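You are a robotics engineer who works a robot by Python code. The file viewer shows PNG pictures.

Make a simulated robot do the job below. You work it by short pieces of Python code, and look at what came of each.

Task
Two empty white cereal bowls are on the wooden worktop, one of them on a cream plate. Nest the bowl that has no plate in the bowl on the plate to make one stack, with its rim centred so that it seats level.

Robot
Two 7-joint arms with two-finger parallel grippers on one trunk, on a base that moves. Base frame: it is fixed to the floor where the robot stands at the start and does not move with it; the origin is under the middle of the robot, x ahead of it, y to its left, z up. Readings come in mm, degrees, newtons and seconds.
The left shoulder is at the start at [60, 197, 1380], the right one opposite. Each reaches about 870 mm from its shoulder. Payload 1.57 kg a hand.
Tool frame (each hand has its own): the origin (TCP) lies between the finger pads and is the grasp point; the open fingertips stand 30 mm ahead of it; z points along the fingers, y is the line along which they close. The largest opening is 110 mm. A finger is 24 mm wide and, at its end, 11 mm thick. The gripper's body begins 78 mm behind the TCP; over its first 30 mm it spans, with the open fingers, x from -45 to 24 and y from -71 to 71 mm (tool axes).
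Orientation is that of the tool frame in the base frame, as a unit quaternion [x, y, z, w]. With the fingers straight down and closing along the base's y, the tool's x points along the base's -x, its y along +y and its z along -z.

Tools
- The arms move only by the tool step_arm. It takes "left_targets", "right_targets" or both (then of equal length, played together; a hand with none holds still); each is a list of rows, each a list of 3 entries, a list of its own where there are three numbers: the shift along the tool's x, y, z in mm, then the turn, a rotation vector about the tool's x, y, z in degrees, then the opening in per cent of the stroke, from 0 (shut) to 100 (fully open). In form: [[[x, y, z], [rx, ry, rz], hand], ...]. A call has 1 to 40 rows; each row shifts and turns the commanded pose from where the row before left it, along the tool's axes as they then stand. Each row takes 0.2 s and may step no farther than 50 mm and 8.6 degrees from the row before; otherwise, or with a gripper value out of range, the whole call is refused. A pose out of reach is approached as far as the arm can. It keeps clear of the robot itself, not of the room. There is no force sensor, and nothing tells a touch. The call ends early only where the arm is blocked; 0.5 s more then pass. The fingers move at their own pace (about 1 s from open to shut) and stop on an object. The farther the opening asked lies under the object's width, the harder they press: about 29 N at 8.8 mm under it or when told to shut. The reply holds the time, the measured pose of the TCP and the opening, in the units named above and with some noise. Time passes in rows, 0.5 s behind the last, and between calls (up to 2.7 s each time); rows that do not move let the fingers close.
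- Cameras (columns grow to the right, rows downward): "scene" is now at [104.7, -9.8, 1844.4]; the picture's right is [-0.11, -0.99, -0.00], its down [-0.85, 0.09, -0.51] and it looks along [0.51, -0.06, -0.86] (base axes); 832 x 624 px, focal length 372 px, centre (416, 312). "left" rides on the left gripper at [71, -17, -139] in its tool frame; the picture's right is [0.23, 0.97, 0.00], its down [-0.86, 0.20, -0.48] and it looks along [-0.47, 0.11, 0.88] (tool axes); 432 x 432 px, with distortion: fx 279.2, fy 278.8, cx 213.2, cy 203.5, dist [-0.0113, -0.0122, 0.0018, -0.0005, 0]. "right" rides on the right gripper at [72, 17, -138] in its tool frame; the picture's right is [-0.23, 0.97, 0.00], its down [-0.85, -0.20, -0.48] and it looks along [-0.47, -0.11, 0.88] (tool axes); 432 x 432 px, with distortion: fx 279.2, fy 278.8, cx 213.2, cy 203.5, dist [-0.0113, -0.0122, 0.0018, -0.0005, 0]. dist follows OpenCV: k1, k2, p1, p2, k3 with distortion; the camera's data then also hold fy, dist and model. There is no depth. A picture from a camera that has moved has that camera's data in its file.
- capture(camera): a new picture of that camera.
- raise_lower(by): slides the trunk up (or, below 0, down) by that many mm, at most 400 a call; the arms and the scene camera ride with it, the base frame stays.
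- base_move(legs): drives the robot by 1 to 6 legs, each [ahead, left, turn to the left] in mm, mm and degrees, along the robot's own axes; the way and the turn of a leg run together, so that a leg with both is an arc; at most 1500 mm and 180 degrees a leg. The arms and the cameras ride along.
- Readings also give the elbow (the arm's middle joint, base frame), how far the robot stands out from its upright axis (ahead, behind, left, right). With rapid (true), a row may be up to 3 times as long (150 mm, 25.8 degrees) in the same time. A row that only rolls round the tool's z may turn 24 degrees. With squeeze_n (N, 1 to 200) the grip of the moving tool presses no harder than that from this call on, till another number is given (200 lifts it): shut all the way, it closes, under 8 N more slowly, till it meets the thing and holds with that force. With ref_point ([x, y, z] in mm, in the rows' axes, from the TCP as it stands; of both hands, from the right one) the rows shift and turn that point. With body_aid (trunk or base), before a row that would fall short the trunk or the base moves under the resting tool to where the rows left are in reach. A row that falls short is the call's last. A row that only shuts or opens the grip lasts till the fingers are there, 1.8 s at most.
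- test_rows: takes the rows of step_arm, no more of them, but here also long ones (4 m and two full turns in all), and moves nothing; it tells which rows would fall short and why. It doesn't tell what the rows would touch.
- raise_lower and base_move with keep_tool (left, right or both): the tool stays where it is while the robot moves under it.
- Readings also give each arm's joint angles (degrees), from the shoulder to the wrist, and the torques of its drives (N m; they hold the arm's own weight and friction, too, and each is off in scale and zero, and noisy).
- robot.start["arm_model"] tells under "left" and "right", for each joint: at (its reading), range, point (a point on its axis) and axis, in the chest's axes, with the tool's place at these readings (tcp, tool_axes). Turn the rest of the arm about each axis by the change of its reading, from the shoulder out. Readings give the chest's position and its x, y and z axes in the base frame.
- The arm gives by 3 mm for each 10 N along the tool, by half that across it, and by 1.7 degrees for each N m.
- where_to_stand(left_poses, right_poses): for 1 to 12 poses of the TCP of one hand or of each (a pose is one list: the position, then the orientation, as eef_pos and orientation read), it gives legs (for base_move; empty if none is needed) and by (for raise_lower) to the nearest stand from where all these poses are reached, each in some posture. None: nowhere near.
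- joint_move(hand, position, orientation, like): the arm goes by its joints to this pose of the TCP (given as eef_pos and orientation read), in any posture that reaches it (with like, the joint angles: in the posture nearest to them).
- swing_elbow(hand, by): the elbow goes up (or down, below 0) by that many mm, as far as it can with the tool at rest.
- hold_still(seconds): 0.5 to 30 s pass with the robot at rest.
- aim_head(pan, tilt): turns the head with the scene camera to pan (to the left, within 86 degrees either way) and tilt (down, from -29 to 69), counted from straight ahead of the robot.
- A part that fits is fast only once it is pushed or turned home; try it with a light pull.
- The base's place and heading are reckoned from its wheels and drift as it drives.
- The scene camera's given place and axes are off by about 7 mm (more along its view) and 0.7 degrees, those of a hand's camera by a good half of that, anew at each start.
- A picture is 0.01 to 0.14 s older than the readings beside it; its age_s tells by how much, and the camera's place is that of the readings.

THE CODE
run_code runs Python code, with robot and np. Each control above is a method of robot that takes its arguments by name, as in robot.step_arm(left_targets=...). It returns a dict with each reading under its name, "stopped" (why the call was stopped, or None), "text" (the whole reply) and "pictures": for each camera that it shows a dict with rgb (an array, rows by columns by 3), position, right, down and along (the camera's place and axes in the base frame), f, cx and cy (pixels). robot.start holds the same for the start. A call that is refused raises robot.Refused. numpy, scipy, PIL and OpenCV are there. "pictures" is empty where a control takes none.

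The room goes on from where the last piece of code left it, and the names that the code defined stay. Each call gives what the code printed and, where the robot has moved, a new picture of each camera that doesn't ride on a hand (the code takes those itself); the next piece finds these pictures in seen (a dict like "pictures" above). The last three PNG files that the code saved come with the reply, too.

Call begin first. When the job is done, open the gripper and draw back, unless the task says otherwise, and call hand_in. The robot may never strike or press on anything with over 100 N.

Request:
begin()

```text
The code runs in /workdir/runs/start0.
time_s: 0.0
left_eef_pos: [477.0, 10.3, 1248.6]
left_orientation: [0.0, 1.0, 0.001, 0.0]
left_gripper_width: 109.9
left_joint angles: [-25.9, 28.3, -2.3, 95.8, 1.3, 55.9, 23.1]
left_joint torques: [-0.89, -15.05, 1.53, -4.02, 0.07, 0.29, 0.19]
left_elbow: [223.7, 119.1, 1637.1]
right_eef_pos: [327.2, -310.4, 1266.2]
right_orientation: [0.0, 1.0, 0.001, -0.001]
right_gripper_width: 110.1
right_joint angles: [-3.7, -0.4, -26.5, 132.2, -0.2, 48.1, -22.7]
right_joint torques: [0.42, -6.55, -0.38, -3.62, 0.02, 0.13, 0.0]
right_elbow: [90.9, -209.2, 1689.2]
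trunk travel left (down, up): [-875.0, 115.0]
robot x, y, heading: [1.7, -1.1, 0.1]
stands out: [529.0, 290.0, 286.0, 382.0]
chest position: [2.8, -0.9, 1379.0]
chest axes: [[1.0, 0.0, -0.0017], [0.0, 1.0, 0.001], [0.0017, -0.001, 1.0]]
head pan, tilt: [-6.3, 59.0]
at 0 s; pictures: scene
```

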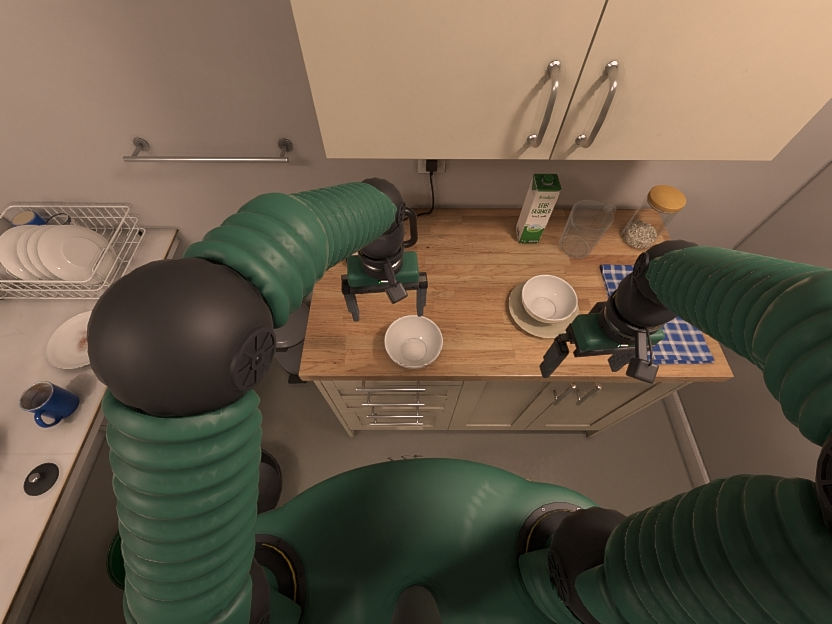

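```python
from PIL import Image
import cv2, json
print(robot.start.keys())
print({k:v for k,v in robot.start['pictures']['scene'].items() if k!='rgb'})
print(robot.start['arm_model'])
s0=robot.start['pictures']['scene']
Image.fromarray(s0['rgb']).crop((290,160,740,400)).resize((1800,960),Image.LANCZOS).save('s.png')
rl=robot.capture(camera='left'); rr=robot.capture(camera='right')
print(rl['text'])
L0=rl['pictures']['left'];R0=rr['pictures']['right']
print({k:v for k,v in L0.items() if k!='rgb'})
Image.fromarray(L0['rgb']).resize((864,864),Image.LANCZOS).save('l.png')
Image.fromarray(R0['rgb']).resize((864,864),Image.LANCZOS).save('r.png')
```

```text
dict_keys(['stopped', 'text', 'time_s', 'left_eef_pos', 'left_orientation', 'left_gripper_width', 'left_joint angles', 'left_joint torques', 'left_elbow', 'right_eef_pos', 'right_orientation', 'right_gripper_width', 'right_joint angles', 'right_joint torques', 'right_elbow', 'trunk travel left (down, up)', 'robot x, y, heading', 'stands out', 'chest position', 'chest axes', 'head pan, tilt', 'pictures', 'arm_model'])
{'position': array([ 104.7,   -9.8, 1844.4]), 'right': array([-1.101e-01, -9.939e-01, -8.000e-04]), 'down': array([-0.8531,  0.0949, -0.5131]), 'along': array([ 0.5101, -0.0558, -0.8583]), 'f': 372.2, 'cx': 416.0, 'cy': 312.0, 'age_s': 0.044}
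{'left': {'at': [-25.94, 28.28, -2.34, 95.81, 1.3, 55.87, 23.14], 'range': [[-129.0, 129.0], [-18.0, 155.0], [-147.0, 147.0], [2.0, 147.0], [-164.0, 164.0], [-115.0, 115.0], [-172.0, 172.0]], 'point': [[57.8, 198.5, -99.1], [57.6, 198.6, 0.9], [97.2, 179.3, 83.0], [218.2, 122.1, 258.0], [311.6, 81.3, 232.1], [472.1, 12.7, 114.6], [472.3, 12.6, 44.6]], 'axis': [[-0.0017, 0.001, 1.0], [0.4374, 0.8992, -0.0001], [-0.4246, 0.2064, -0.8816], [0.4047, 0.9142, 0.0191], [-0.7628, 0.326, 0.5585], [0.3932, 0.9195, 0.0003], [-0.003, 0.0009, 1.0]], 'slides': [False, False, False, False, False, False, False], 'tcp': [472.8, 12.5, -128.4], 'tool_axes': [[-1.0, 0.0001, -0.003], [0.0001, 1.0, -0.0009], [0.003, -0.0009, -1.0]]}, 'right': {'at': [-3.66, -0.44, -26.49, 132.21, -0.24, 48.15, -22.66], 'range': [[-129.0, 129.0], [-18.0, 155.0], [-147.0, 147.0], [2.0, 147.0], [-164.0, 164.0], [-115.0, 115.0], [-172.0, 172.0]], 'point': [[57.8, -195.9, -98.7], [57.6, -195.8, 1.3], [56.7, -195.8, 94.4], [87.4, -209.4, 312.2], [177.3, -247.1, 272.8], [322.3, -307.7, 132.9], [322.4, -307.7, 62.9]], 'axis': [[0.0017, -0.001, -1.0], [-0.0638, 0.998, -0.0011], [-0.0094, 0.0005, 1.0], [0.388, 0.9217, 0.0032], [0.6889, -0.2877, -0.6653], [0.3855, 0.9227, 0.0001], [0.0024, -0.0009, -1.0]], 'slides': [False, False, False, False, False, False, False], 'tcp': [322.9, -307.9, -110.1], 'tool_axes': [[-1.0, 0.0002, -0.0024], [0.0002, 1.0, -0.0009], [0.0024, -0.0009, -1.0]]}}
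taken
{'position': array([ 406.1,   -8.1, 1385.3]), 'right': array([-0.2271,  0.9739,  0.0025]), 'down': array([0.8556, 0.1983, 0.4782]), 'along': array([ 0.4652,  0.1108, -0.8783]), 'f': 279.2, 'cx': 213.2, 'cy': 203.5, 'fy': 278.8, 'dist': array([-0.0113, -0.0122,  0.0018, -0.0005,  0.    ]), 'model': 'radial', 'age_s': 0.027}
at 0 s; pictures: s.png, l.png, r.png
```

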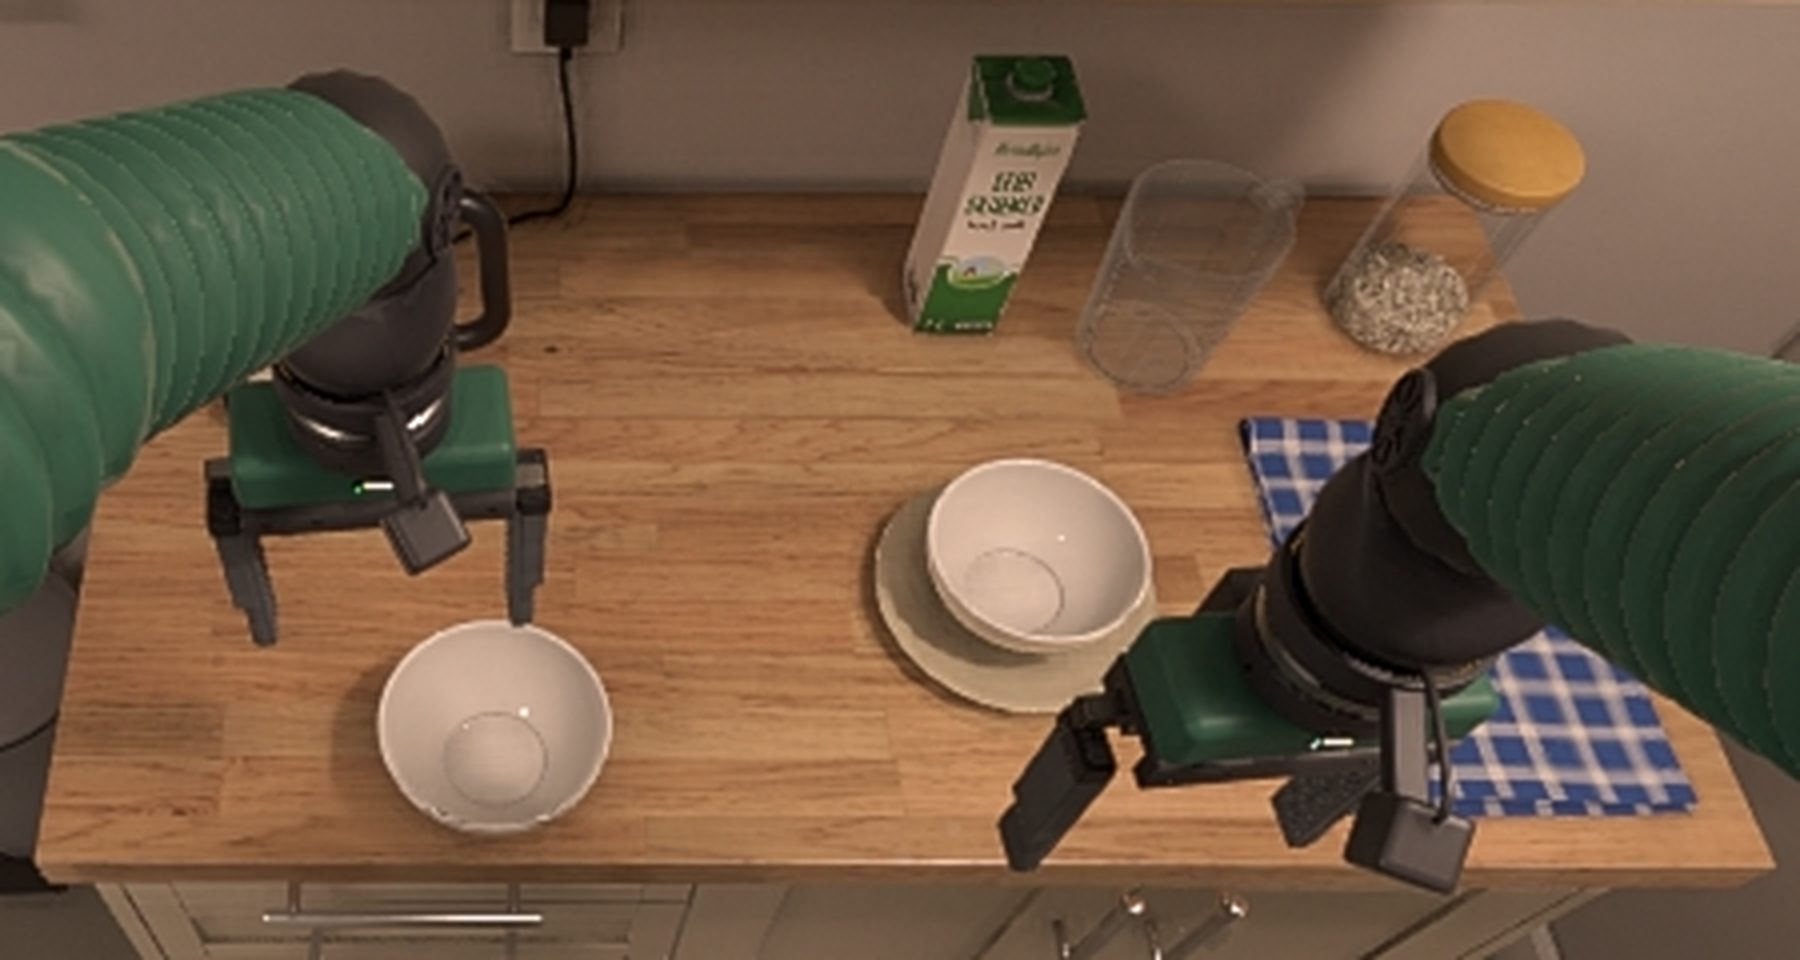

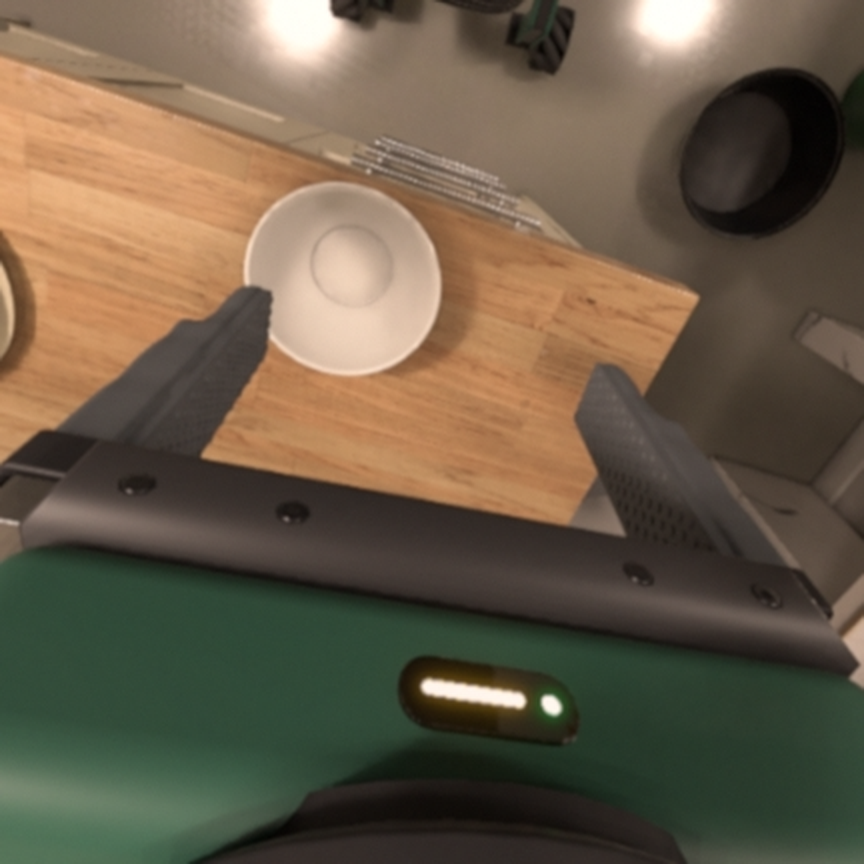

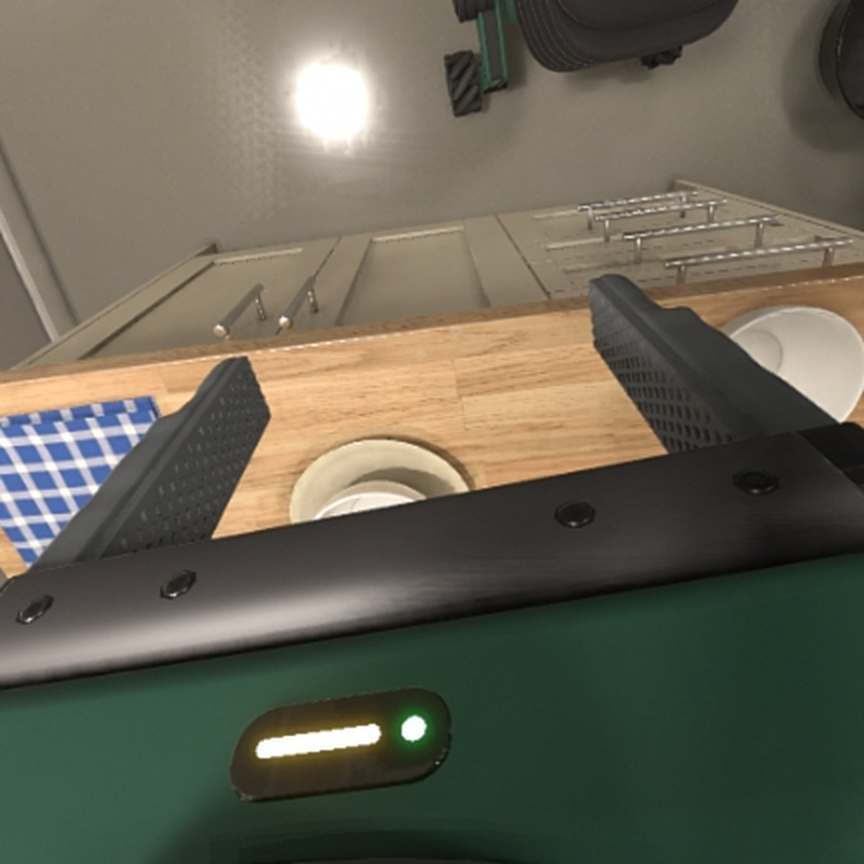

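```python
from scipy.spatial.transform import Rotation as Rot
from scipy.optimize import least_squares
from scipy import ndimage as ndi
def K(c): return np.array([[c['f'],0,c['cx']],[0,c.get('fy',c['f']),c['cy']],[0,0,1.]])
def D(c): return np.array(c.get('dist',np.zeros(5)),float)
def RM(c):
    M=np.array([c['right'],c['down'],c['along']],float)
    u,s,vt=np.linalg.svd(M); return u@vt
def proj(c,P):
    P=np.atleast_2d(np.array(P,float)); Q=(P-np.array(c['position']))@RM(c).T
    return cv2.projectPoints(Q,np.zeros(3),np.zeros(3),K(c),D(c))[0].reshape(-1,2)
def ray(c,uv):
    uv=np.atleast_2d(np.array(uv,float))
    n=cv2.undistortPoints(uv.reshape(-1,1,2),K(c),D(c)).reshape(-1,2)
    d=np.c_[n,np.ones(len(n))]@RM(c); return d/np.linalg.norm(d,axis=1)[:,None]
def onz(c,uv,z):
    d=ray(c,uv); p=np.array(c['position']); return p+d*((z-p[2])/d[:,2])[:,None]
def tri(obs):
    A=np.zeros((3,3));b=np.zeros(3)
    for c,uv in obs:
        d=ray(c,uv)[0];M=np.eye(3)-np.outer(d,d);A+=M;b+=M@np.array(c['position'])
    P=np.linalg.solve(A,b); return P,[np.round(proj(c,P)[0]-uv,1) for c,uv in obs]
def fitc(P):
    A=np.c_[2*P[:,:2],np.ones(len(P))];s=np.linalg.lstsq(A,(P[:,:2]**2).sum(1),rcond=None)[0]
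    r=np.sqrt(s[2]+s[0]**2+s[1]**2); return s[:2],r,np.std(np.linalg.norm(P[:,:2]-s[:2],axis=1))
# scene crop coordinates (x4)
def sc(p): return (np.array(p,float)+.5)/4-.5+[290,160]
a_s=sc([(378,722),(612,722),(495,620),(495,832),(410,650),(580,650),(412,798),(578,798)])
a_l=(np.array([(244,272),(441,285),(340,182),(345,375),(275,205),(412,212),(412,350),(285,352)],float)+.5)/2-.5
b_s=sc([(927,540),(1151,566),(1025,459),(1050,644),(955,480),(1115,495),(1125,621),(965,610)])
for z in range(880,1020,10):
    print(z,[ (np.round(x[0]),round(x[1],1),round(x[2],1)) for x in (fitc(onz(s0,a_s,z)),fitc(onz(L0,a_l,z)),fitc(onz(s0,b_s,z)))])
print(tri([(s0,sc((38,857))),(L0,(699/2,294/2))]))
print(tri([(s0,sc((177,812))),(L0,(588/2,299/2))]))
```

```text
880 [(array([586., -55.]), np.float64(84.9), np.float64(0.9)), (array([567., -48.]), np.float64(90.3), np.float64(0.7)), (array([ 687., -488.]), np.float64(85.3), np.float64(0.6))]
890 [(array([581., -54.]), np.float64(84.1), np.float64(0.9)), (array([563., -48.]), np.float64(88.5), np.float64(0.7)), (array([ 681., -483.]), np.float64(84.4), np.float64(0.6))]
900 [(array([576., -54.]), np.float64(83.2), np.float64(0.9)), (array([560., -47.]), np.float64(86.7), np.float64(0.7)), (array([ 675., -478.]), np.float64(83.5), np.float64(0.6))]
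910 [(array([571., -53.]), np.float64(82.3), np.float64(0.8)), (array([557., -46.]), np.float64(84.9), np.float64(0.6)), (array([ 669., -473.]), np.float64(82.6), np.float64(0.6))]
920 [(array([566., -53.]), np.float64(81.4), np.float64(0.8)), (array([554., -45.]), np.float64(83.2), np.float64(0.6)), (array([ 663., -468.]), np.float64(81.8), np.float64(0.6))]
930 [(array([561., -52.]), np.float64(80.5), np.float64(0.8)), (array([551., -44.]), np.float64(81.4), np.float64(0.6)), (array([ 657., -463.]), np.float64(80.9), np.float64(0.6))]
940 [(array([556., -52.]), np.float64(79.7), np.float64(0.8)), (array([547., -44.]), np.float64(79.6), np.float64(0.6)), (array([ 651., -458.]), np.float64(80.0), np.float64(0.5))]
950 [(array([551., -51.]), np.float64(78.8), np.float64(0.8)), (array([544., -43.]), np.float64(77.8), np.float64(0.6)), (array([ 645., -453.]), np.float64(79.1), np.float64(0.5))]
960 [(array([546., -51.]), np.float64(77.9), np.float64(0.8)), (array([541., -42.]), np.float64(76.0), np.float64(0.6)), (array([ 639., -448.]), np.float64(78.2), np.float64(0.5))]
970 [(array([541., -50.]), np.float64(77.0), np.float64(0.8)), (array([538., -41.]), np.float64(74.2), np.float64(0.6)), (array([ 633., -443.]), np.float64(77.3), np.float64(0.5))]
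980 [(array([536., -50.]), np.float64(76.1), np.float64(0.8)), (array([535., -40.]), np.float64(72.4), np.float64(0.5)), (array([ 627., -439.]), np.float64(76.5), np.float64(0.5))]
990 [(array([531., -50.]), np.float64(75.3), np.float64(0.8)), (array([532., -40.]), np.float64(70.7), np.float64(0.5)), (array([ 621., -434.]), np.float64(75.6), np.float64(0.5))]
1000 [(array([526., -49.]), np.float64(74.4), np.float64(0.8)), (array([528., -39.]), np.float64(68.9), np.float64(0.5)), (array([ 615., -429.]), np.float64(74.7), np.float64(0.5))]
1010 [(array([521., -49.]), np.float64(73.5), np.float64(0.8)), (array([525., -38.]), np.float64(67.1), np.float64(0.5)), (array([ 609., -424.]), np.float64(73.8), np.float64(0.5))]
(array([492.52024024, 251.63523986, 929.01575751]), [array([0.9, 1. ]), array([0.9, 1.9])])
(array([519.3475141 , 163.93452132, 920.47580697]), [array([0.7, 0.6]), array([0.8, 1.2])])
at 0 s; pictures: none, as the robot has not moved
```

```python
for z in (900,920):
    print(z,np.round(onz(s0,[(300,375),(733,377),(420,208),(650,208)],z)))
for z in (1350,1400,1450,1500): print(z,np.round(onz(s0,[(326,158),(772,160)],z)))
ST={k:v for k,v in robot.start.items() if k!='pictures'}
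def upd(r):
    for k,v in r.items():
        if k not in('pictures',): ST[k]=v
    return r
def pose(h): return np.array(ST[h+'_eef_pos'],float),Rot.from_quat(ST[h+'_orientation'])
OP={'left':100,'right':100}
def mkrows(p0,R0,p1,R1,op,step=30,astep=6,nmin=1):
    p1=np.array(p1,float)
    dr=(R0.inv()*R1).as_rotvec(); n=int(max(nmin,np.ceil(np.linalg.norm(p1-p0)/step),np.ceil(np.degrees(np.linalg.norm(dr))/astep)))
    rows=[];R=R0
    for i in range(n):
        rows.append([R.inv().apply((p1-p0)/n).tolist(),np.degrees(dr/n).tolist(),op]); R=R*Rot.from_rotvec(dr/n)
    return rows
def show(h):
    p,R=pose(h); print(h,np.round(p,1),'z',np.round(R.apply([0,0,1]),3),'y',np.round(R.apply([0,1,0]),3),'w',ST[h+'_gripper_width'],'J',ST[h+'_joint angles'],'elb',ST[h+'_elbow'],'stop',ST['stopped'])
def move(h,p1,R1=None,op=None,step=30,astep=6,test=False,**kw):
    p0,R0=pose(h)
    if R1 is None:R1=R0
    if op is None: op=OP[h]
    rows=mkrows(p0,R0,p1,R1,op,step,astep)
    if test:
        r=robot.test_rows(**{h+'_targets':rows}); print(r['text']); return r
    OP[h]=op
    for i in range(0,len(rows),40):
        r=upd(robot.step_arm(**{h+'_targets':rows[i:i+40]},**kw))
        if r['stopped']: print(r['text']);break
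    show(h); return r
DOWN=Rot.from_quat([0,1,0,0])
def yaw(a): return Rot.from_euler('z',a,degrees=True)
PIC={}
def cap(cam,name,save=True,k=2):
    r=robot.capture(camera=cam); c=r['pictures'][cam]; PIC[name]=c
    if cam!='scene': c['tcp']=pose(cam)
    if save:
        im=Image.fromarray(c['rgb']); im.resize((im.width*k,im.height*k),Image.BICUBIC).save(name+'.png')
    return c
PIC['L0']=L0;PIC['R0']=R0;PIC['s0']=s0
move('left',[520,120,1200],DOWN); cap('left','L1')
move('left',[560,-90,1200],DOWN); cap('left','L2')
```

```text
900 [[ 504.  260.  900.]
 [ 371. -892.  900.]
 [1092. -133.  900.]
 [1001. -943.  900.]]
920 [[ 496.  254.  920.]
 [ 365. -873.  920.]
 [1071. -130.  920.]
 [ 982. -924.  920.]]
1350 [[ 786.  101. 1350.]
 [ 678. -805. 1350.]]
1400 [[ 717.   90. 1400.]
 [ 620. -725. 1400.]]
1450 [[ 648.   79. 1450.]
 [ 562. -644. 1450.]]
1500 [[ 579.   68. 1500.]
 [ 504. -564. 1500.]]
left [ 519.6  121.5 1199.3] z [-0.002  0.002 -1.   ] y [0.    1.    0.002] w 109.9 J [-12.1, 34.3, -3.7, 96.0, 2.7, 49.8, 7.3] elb [258.9, 155.5, 1617.1] stop None
left [ 557.8  -91.1 1202.3] z [ 0.002  0.    -1.   ] y [0. 1. 0.] w 109.9 J [-28.0, 54.2, 4.3, 58.2, -3.7, 67.5, 31.9] elb [301.4, 67.4, 1534.0] stop None
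at 4 s; pictures: scene, L1.png, L2.png
```

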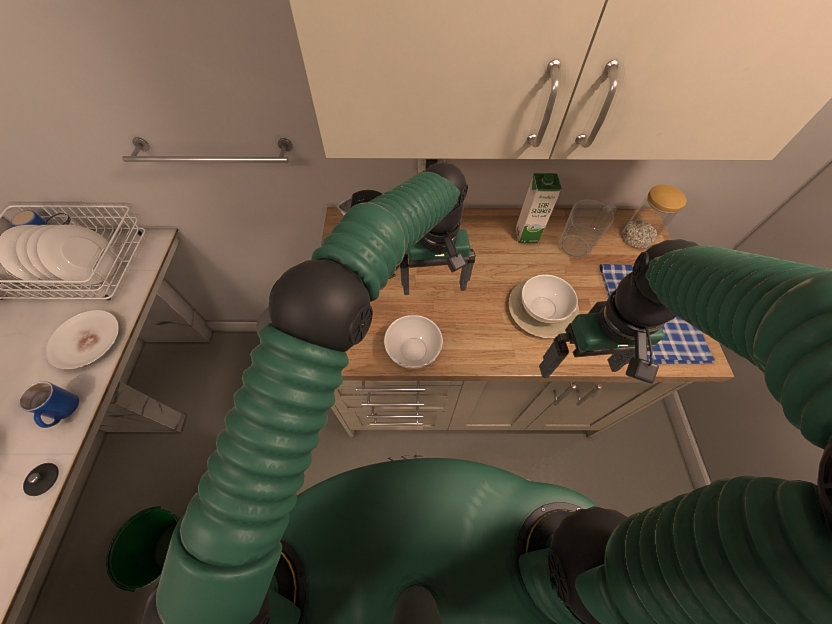

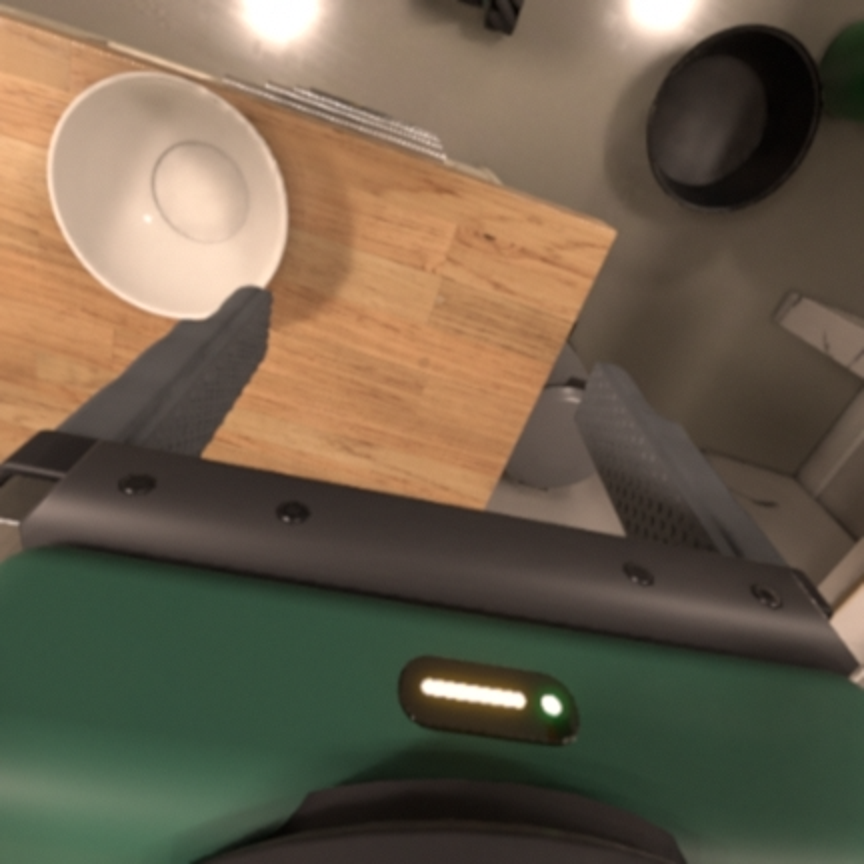

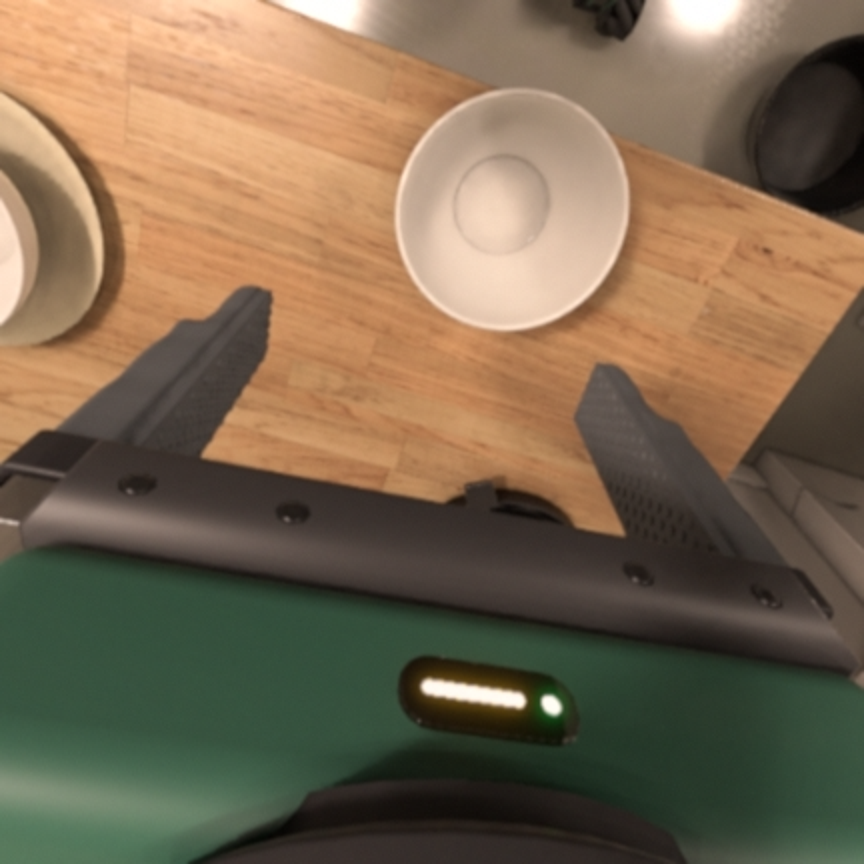

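```python
def circ(c,r,n=(0,0,1),th=None):
    if th is None: th=np.linspace(0,2*np.pi,90,endpoint=False)
    n=np.array(n,float);n/=np.linalg.norm(n);a=np.cross([0,1,0],n);a/=np.linalg.norm(a);b=np.cross(n,a)
    return np.array(c)+r*(np.outer(np.cos(th),a)+np.outer(np.sin(th),b))
def ell_pts(pts,n=120):
    (cx,cy),(A,B),an=cv2.fitEllipse(np.array(pts,np.float32));t=np.linspace(0,2*np.pi,n,endpoint=False);an=np.radians(an)
    M=np.array([[np.cos(an),-np.sin(an)],[np.sin(an),np.cos(an)]])
    return np.c_[A/2*np.cos(t),B/2*np.sin(t)]@M.T+[cx,cy]
def edges(c,uv,w=4,mode='drop',ch=2,thr=3):
    im=ndi.gaussian_filter(c['rgb'][...,ch].astype(float),0.6)
    t=np.roll(uv,-1,0)-np.roll(uv,1,0);t/=np.linalg.norm(t,axis=1)[:,None];n=np.c_[t[:,1],-t[:,0]]
    if np.mean(((uv-uv.mean(0))*n).sum(1))<0:n=-n
    s=np.arange(-w,w+.01,.1);out=[]
    for p,q in zip(uv,n):
        P=p+np.outer(s,q)
        if P.min()<1 or P[:,0].max()>im.shape[1]-2 or P[:,1].max()>im.shape[0]-2: continue
        v=ndi.map_coordinates(im,[P[:,1],P[:,0]],order=3,prefilter=False)
        g=-np.gradient(v,s) if mode=='drop' else (-np.gradient(-v,s) if mode=='rise' else (np.gradient(np.gradient(v,s),s) if mode=='dark' else -np.gradient(np.gradient(v,s),s)))
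        i=np.argmax(g)
        if 2<i<len(s)-3 and g[i]>thr: out.append(P[i])
    return np.array(out)
def fit3(obs,x0,tilt=False,fixr=None):
    def res(x):
        n=np.array([x[4],x[5],1.]) if tilt else np.array([0,0,1.]);n/=np.linalg.norm(n);o=[]
        r=fixr if fixr else x[3]
        for c,uv in obs:
            d=ray(c,uv);p=np.array(c['position']);t=((x[:3]-p)@n)/(d@n);P=p+d*t[:,None]
            o.append((np.linalg.norm(P-x[:3],axis=1)-r)*c['f']/t)
        return np.concatenate(o)
    x0=list(x0)[:4]+([0,0] if tilt else [])
    s=least_squares(res,x0,loss='soft_l1',f_scale=.4)
    return np.round(s.x,3),round(float(np.median(np.abs(s.fun))),2)
def overlay(c,name,pts=(),k=3,box=None):
    im=cv2.resize(c['rgb'],None,fx=k,fy=k,interpolation=cv2.INTER_CUBIC).copy()
    cols=[(255,0,0),(0,200,255),(0,255,0),(255,0,255),(255,255,0)]
    for j,P in enumerate(pts):
        for p in P: cv2.circle(im,(int(round((p[0]+.5)*k-.5)),int(round((p[1]+.5)*k-.5))),1,cols[j%5],-1)
    if box is not None: im=im[box[1]*k:box[3]*k,box[0]*k:box[2]*k]
    if name: Image.fromarray(im).save(name+'.png')
    return im
h2=lambda p:(np.array(p,float)+.5)/2-.5
e0=edges(L0,ell_pts(a_l))
e1=edges(PIC['L1'],ell_pts(h2([(48,165),(145,71),(289,212),(185,319),(80,257),(240,112),(75,97),(275,270)])))
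e2=edges(PIC['L2'],ell_pts(h2([(396,215),(520,88),(630,200),(505,331),(430,295),(595,120),(435,122),(595,290)])))
obsA=[(L0,e0),(PIC['L1'],e1),(PIC['L2'],e2)]
print(fit3(obsA,[545,-45,960,77]));print(fit3(obsA,[545,-45,960,77],tilt=True))
f0=edges(L0,ell_pts(h2([(311,265),(352,225),(394,266),(352,307),(323,236),(381,295)])),3,'dark',1,1)
f1=edges(PIC['L1'],ell_pts(h2([(152,185),(195,141),(249,200),(205,242),(165,220),(235,165)])),3,'dark',1,1)
f2=edges(PIC['L2'],ell_pts(h2([(454,205),(503,155),(550,203),(500,254),(469,170),(536,238)])),3,'dark',1,1)
print(fit3([(L0,f0),(PIC['L1'],f1),(PIC['L2'],f2)],[545,-45,910,35]))
print(tri([(L0,h2((699,294))),(PIC['L1'],h2((616,231)))]))
print(tri([(L0,h2((588,299))),(PIC['L1'],h2((489,236))),(PIC['L2'],h2((766,251)))]))
ims=[overlay(c,None,[e,f],2) for c,e,f in ((L0,e0,f0),(PIC['L1'],e1,f1),(PIC['L2'],e2,f2))]
Image.fromarray(np.hstack([i[:430] for i in ims])).save('o.png')
```

```text
(array([539.222, -41.765, 969.698,  74.679]), 0.19)
(array([ 5.39056e+02, -4.18180e+01,  9.69754e+02,  7.46140e+01,
       -1.20000e-02, -5.00000e-03]), 0.18)
(array([539.341, -41.879, 912.818,  33.946]), 0.19)
(array([497.22468434, 267.13631497, 894.07376014]), [array([-0.6,  0.6]), array([ 0.6, -0.7])])
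(array([523.31007848, 170.07673218, 901.30556583]), [array([0.7, 0.9]), array([-0.3, -0.2]), array([-0.5, -0.8])])
at 4 s; pictures: none, as the robot has not moved
```

View /workdir/runs/start0/o.png

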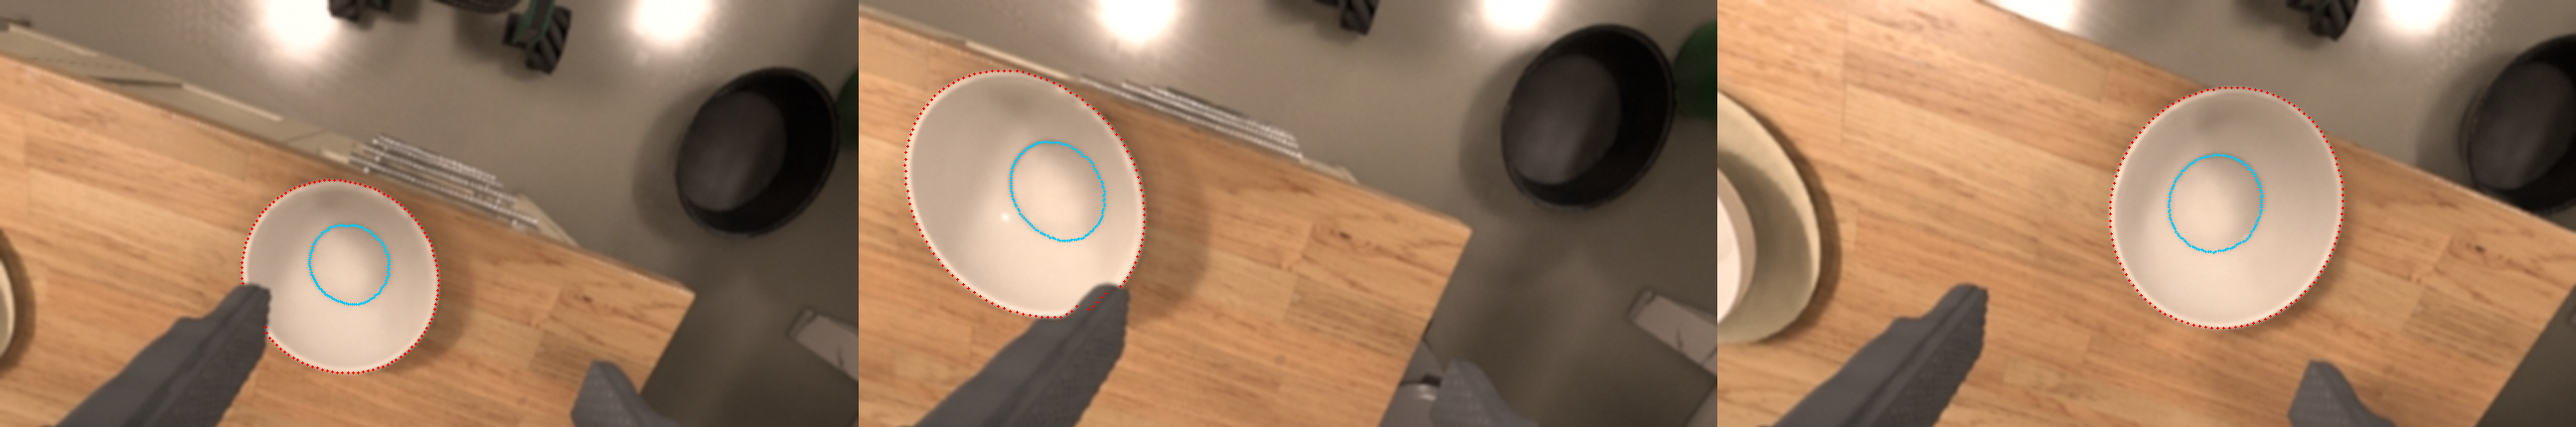

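```python
def pitch(a): return Rot.from_euler('y',-a,degrees=True)  # + : fingers lean toward +x
move('left',[400,230,1220],DOWN)
Rv=yaw(-6)*pitch(18)*DOWN
move('right',[540,-500,1170],Rv); cap('right','R1')
move('right',[550,-370,1170],Rv); cap('right','R2')
```

```text
left [ 402.2  232.  1219. ] z [ 0.002 -0.002 -1.   ] y [ 0.     1.    -0.002] w 109.9 J [5.6, 14.2, -0.4, 124.2, 0.5, 41.4, -6.4] elb [168.9, 207.7, 1673.2] stop None
right [ 540.7 -499.4 1173.9] z [ 0.311 -0.034 -0.95 ] y [ 0.105  0.994 -0.001] w 110.1 J [25.0, 44.3, -15.9, 87.3, 33.5, 37.7, -53.8] elb [278.5, -306.7, 1578.1] stop None
right [ 547.3 -368.9 1169.6] z [ 0.309 -0.034 -0.951] y [ 0.103  0.995 -0.002] w 110.1 J [9.3, 36.5, -15.9, 103.2, 32.2, 26.9, -41.9] elb [270.0, -241.9, 1604.7] stop None
at 14 s; pictures: scene, R1.png, R2.png
```

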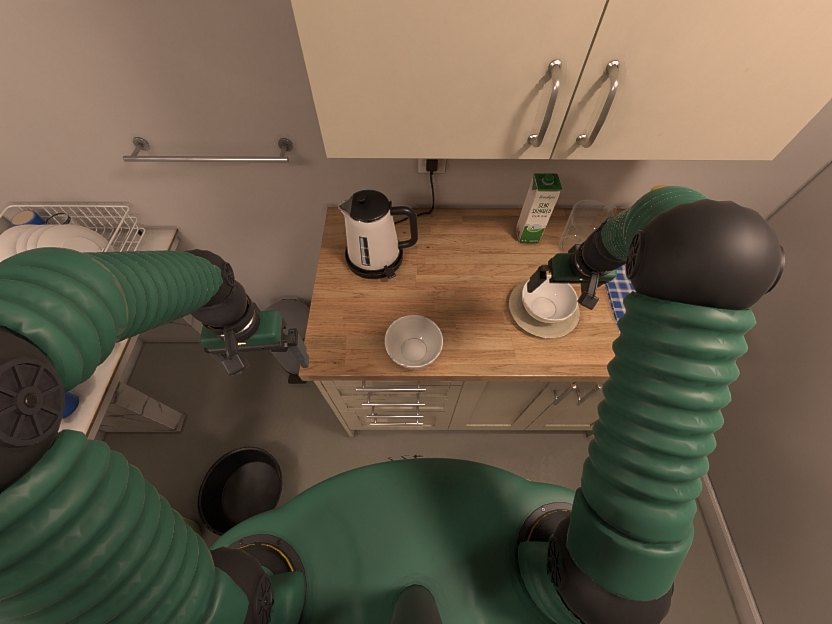

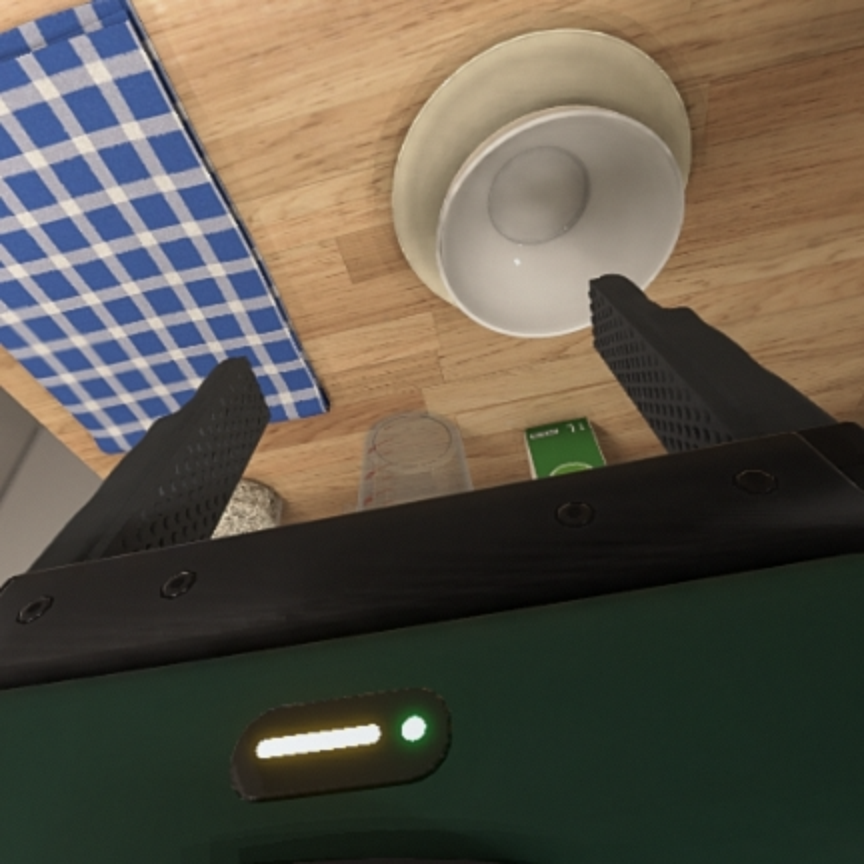

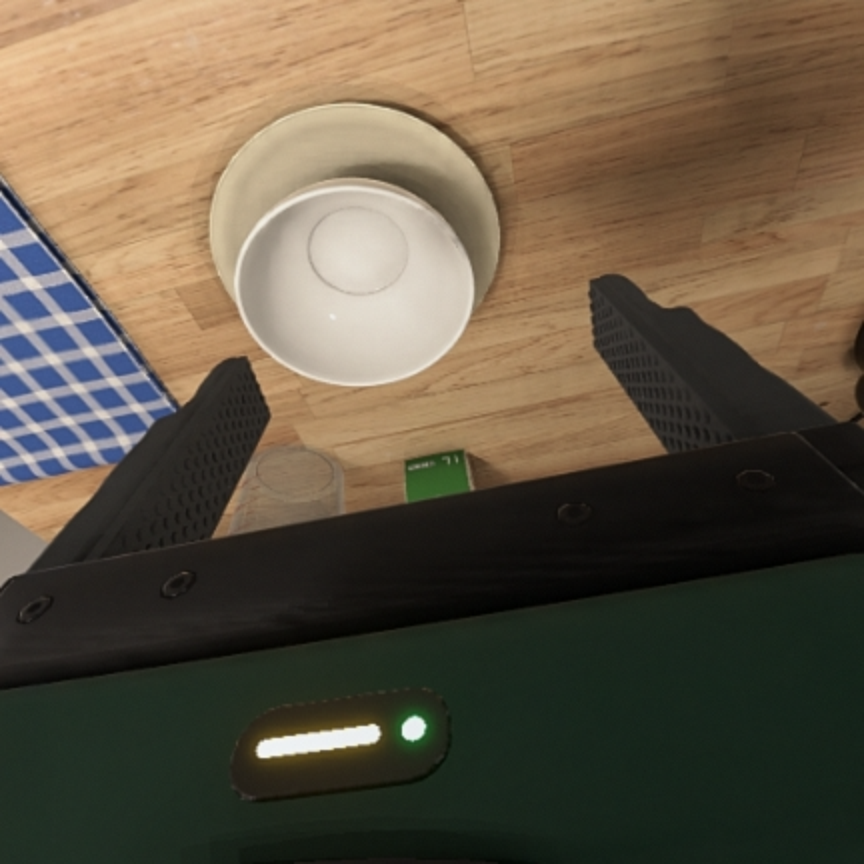

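```python
g1=edges(PIC['R1'],ell_pts(h2([(438,245),(580,108),(685,195),(530,337),(470,315),(650,125),(480,152),(660,272)])),2.5)
g2=edges(PIC['R2'],ell_pts(h2([(235,285),(350,184),(475,290),(355,386),(270,355),(440,218),(270,213),(440,357)])),2.5)
print(fit3([(PIC['R1'],g1),(PIC['R2'],g2)],[625,-440,980,75]))
k1=edges(PIC['R1'],ell_pts(h2([(488,203),(545,146),(590,187),(535,244),(502,235),(578,157)])),3,'dark',1,1)
k2=edges(PIC['R2'],ell_pts(h2([(308,251),(357,207),(409,250),(358,294),(322,281),(395,220)])),3,'dark',1,1)
print(fit3([(PIC['R1'],k1),(PIC['R2'],k2)],[625,-440,920,35]))
move('right',[560,-400,1110],yaw(-45)*pitch(0)*DOWN); cap('right','R3')
move('right',[560,-420,1110],yaw(30)*pitch(0)*DOWN); cap('right','R4')
```

```text
(array([ 630.347, -429.928,  979.266,   75.773]), 0.41)
(array([ 632.084, -430.35 ,  919.165,   34.617]), 0.51)
right [ 560.3 -400.8 1109.4] z [-0.002  0.005 -1.   ] y [0.709 0.705 0.002] w 110.1 J [3.5, 60.4, -32.4, 74.0, 34.7, 55.3, 2.8] elb [343.2, -235.0, 1508.8] stop None
right [ 560.7 -420.1 1108.9] z [-0.004 -0.001 -1.   ] y [-0.5    0.866  0.001] w 110.1 J [13.9, 58.6, -17.5, 71.0, 18.5, 53.1, -64.7] elb [331.2, -274.7, 1515.2] stop None
at 19 s; pictures: scene, R3.png, R4.png
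```

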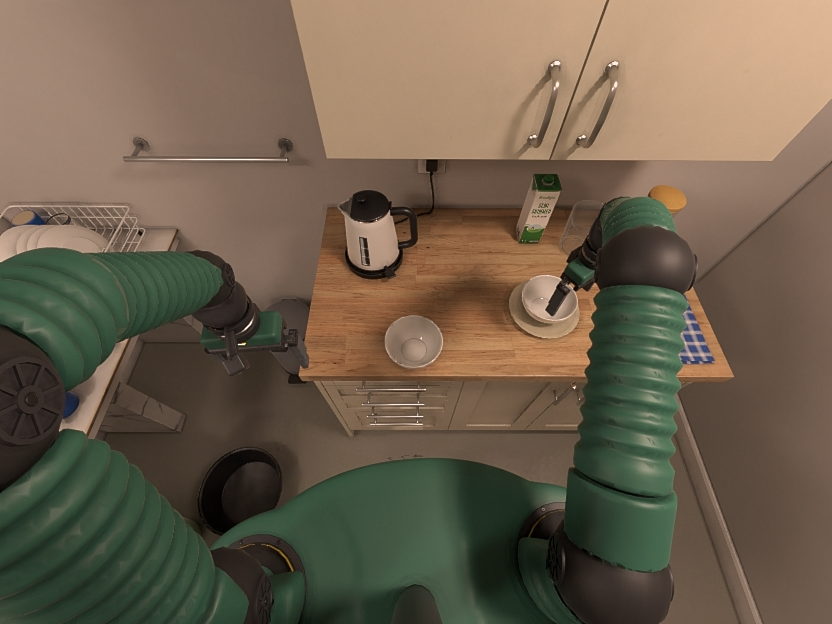

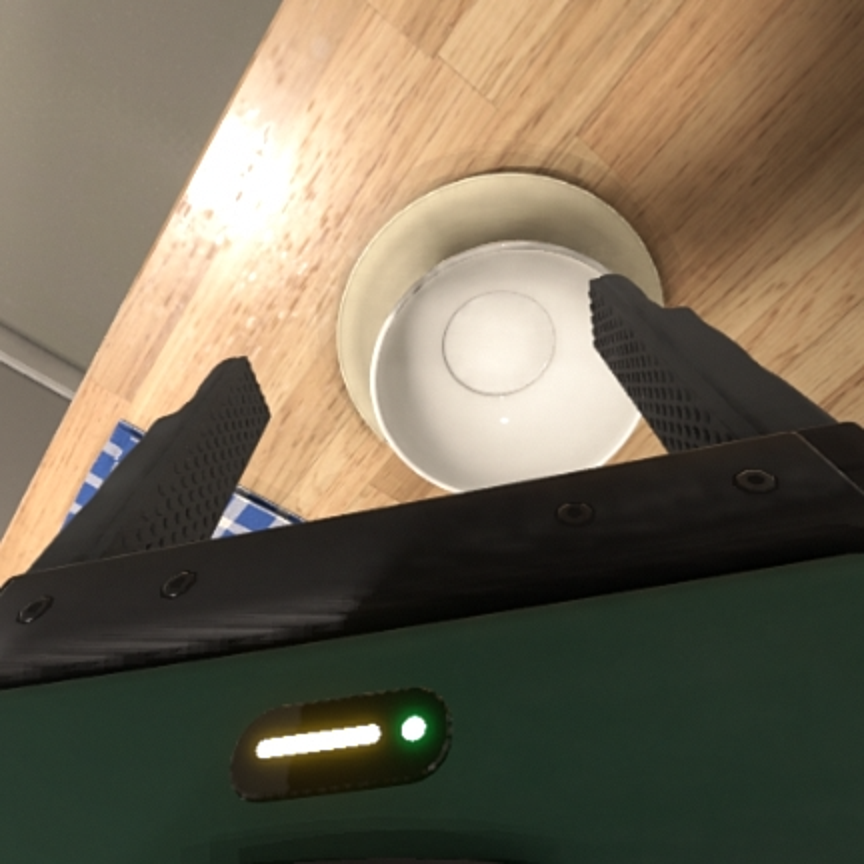

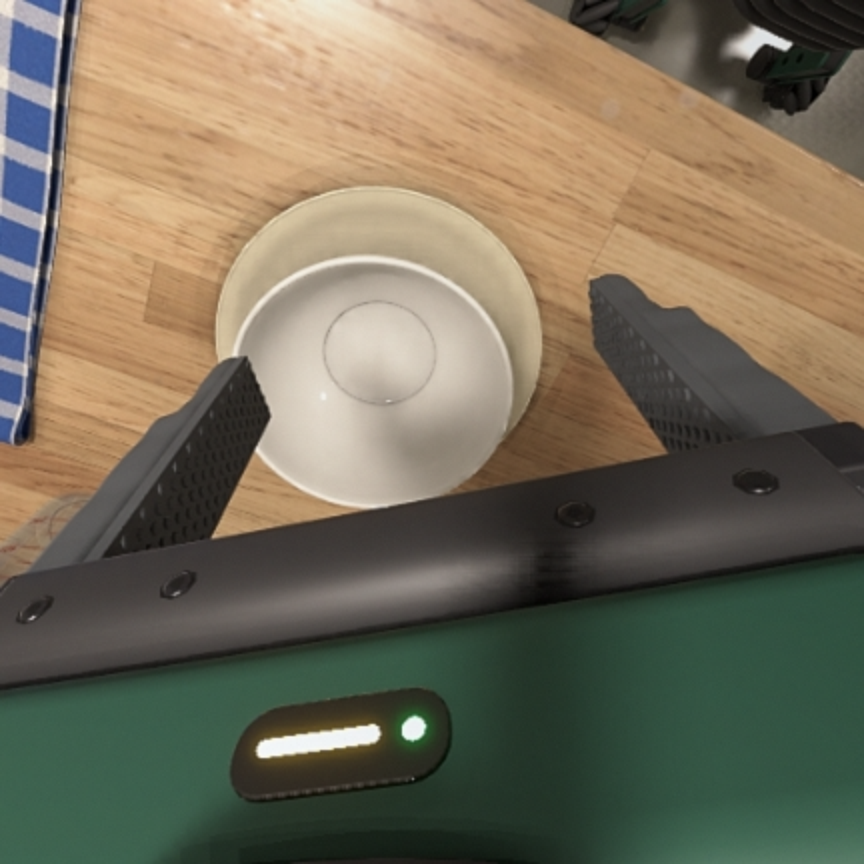

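```python
move('right',[520,-70,1110],yaw(60)*DOWN); cap('right','R5')
move('right',[520,-50,1090],yaw(0)*DOWN); cap('right','R6')
Rs=yaw(75)*pitch(50)*DOWN
move('right',[505,-190,1060],Rs,test=True)
```

```text
right [ 518.6  -65.7 1111. ] z [ 0.003 -0.005 -1.   ] y [-0.865  0.501 -0.005] w 110.1 J [-24.1, 46.3, -11.2, 94.4, 12.2, 40.2, -53.1] elb [288.5, -102.2, 1567.3] stop None
right [ 521.4  -54.  1088.4] z [-0.002 -0.    -1.   ] y [-0.006  1.     0.   ] w 110.1 J [-29.4, 51.1, -17.0, 92.0, 20.9, 40.0, 1.8] elb [294.6, -77.3, 1549.0] stop None
every row is in reach
at 26 s; pictures: scene, R5.png, R6.png
```

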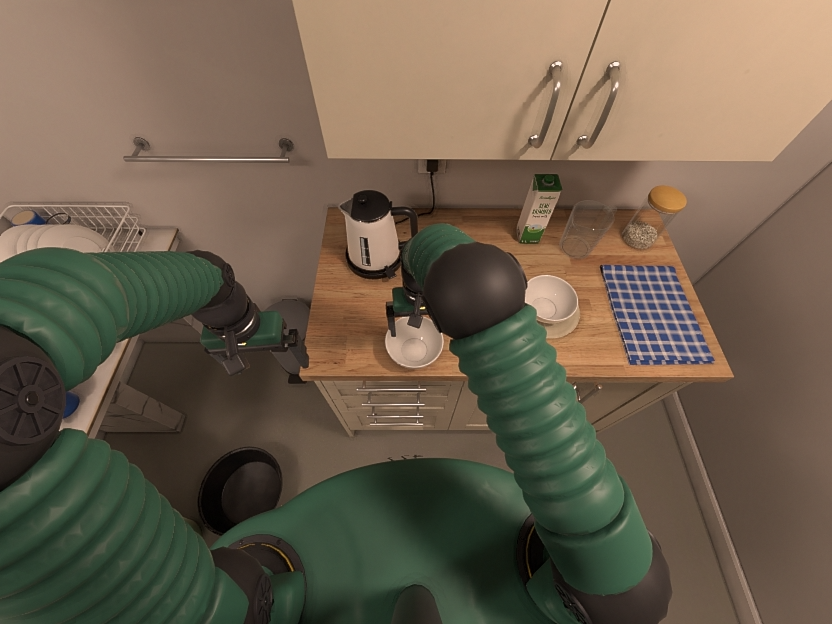

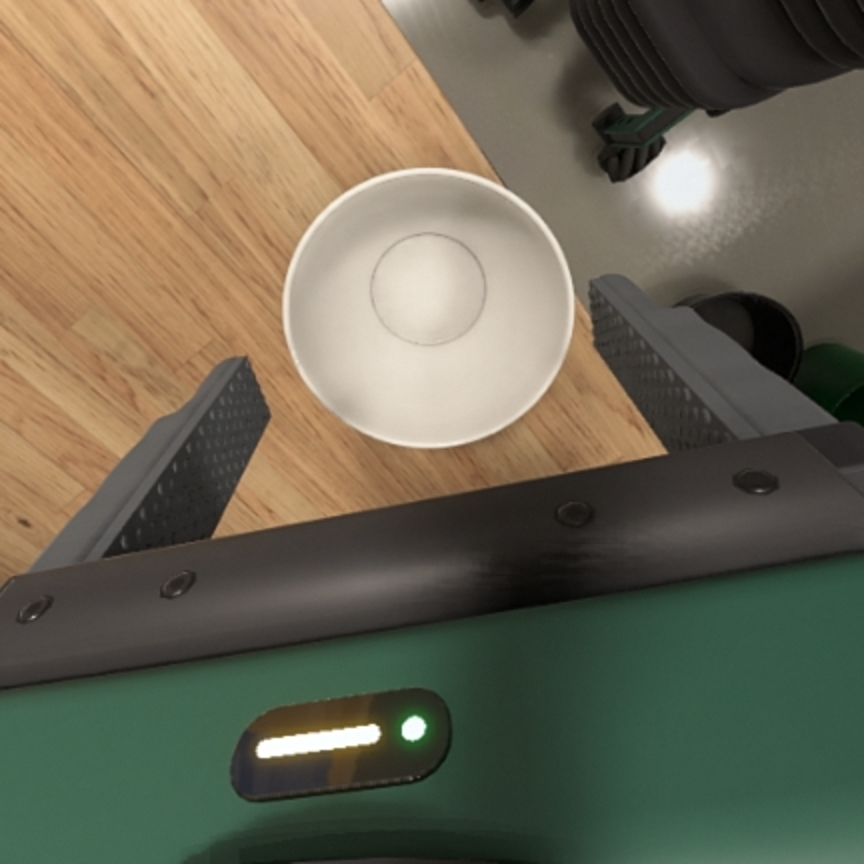

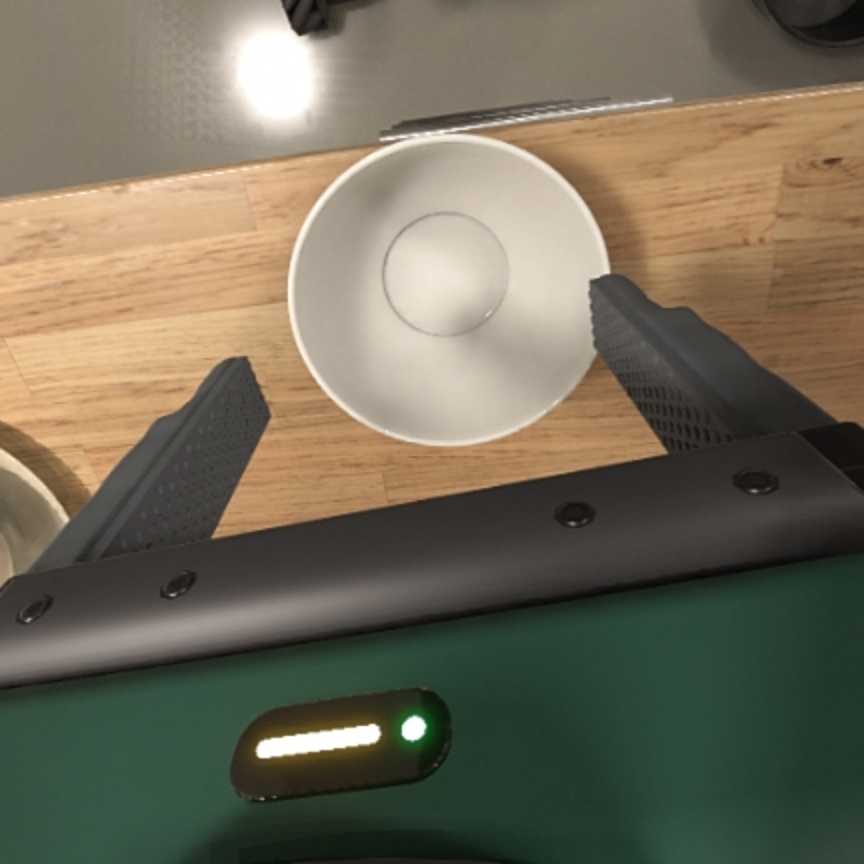

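```python
move('right',[490,-160,1100],yaw(65)*pitch(30)*DOWN)
Rs=yaw(65)*pitch(60)*DOWN
move('right',[490,-160,1015],Rs,test=True)
move('right',[490,-160,1015],Rs); cap('right','R7',k=3)
```

```text
right [ 489.1 -158.5 1098.2] z [ 0.214  0.458 -0.863] y [-0.905  0.426  0.001] w 110.1 J [43.7, 51.0, 38.8, 116.4, 3.6, 15.4, -86.2] elb [262.6, -359.7, 1553.9] stop None
every row is in reach
right [ 490.6 -162.5 1015.1] z [ 0.365  0.783 -0.503] y [-0.907  0.421 -0.003] w 110.1 J [70.4, 94.9, 50.9, 102.4, -6.9, 22.4, -113.6] elb [190.9, -478.0, 1332.3] stop None
at 31 s; pictures: scene, R7.png
```

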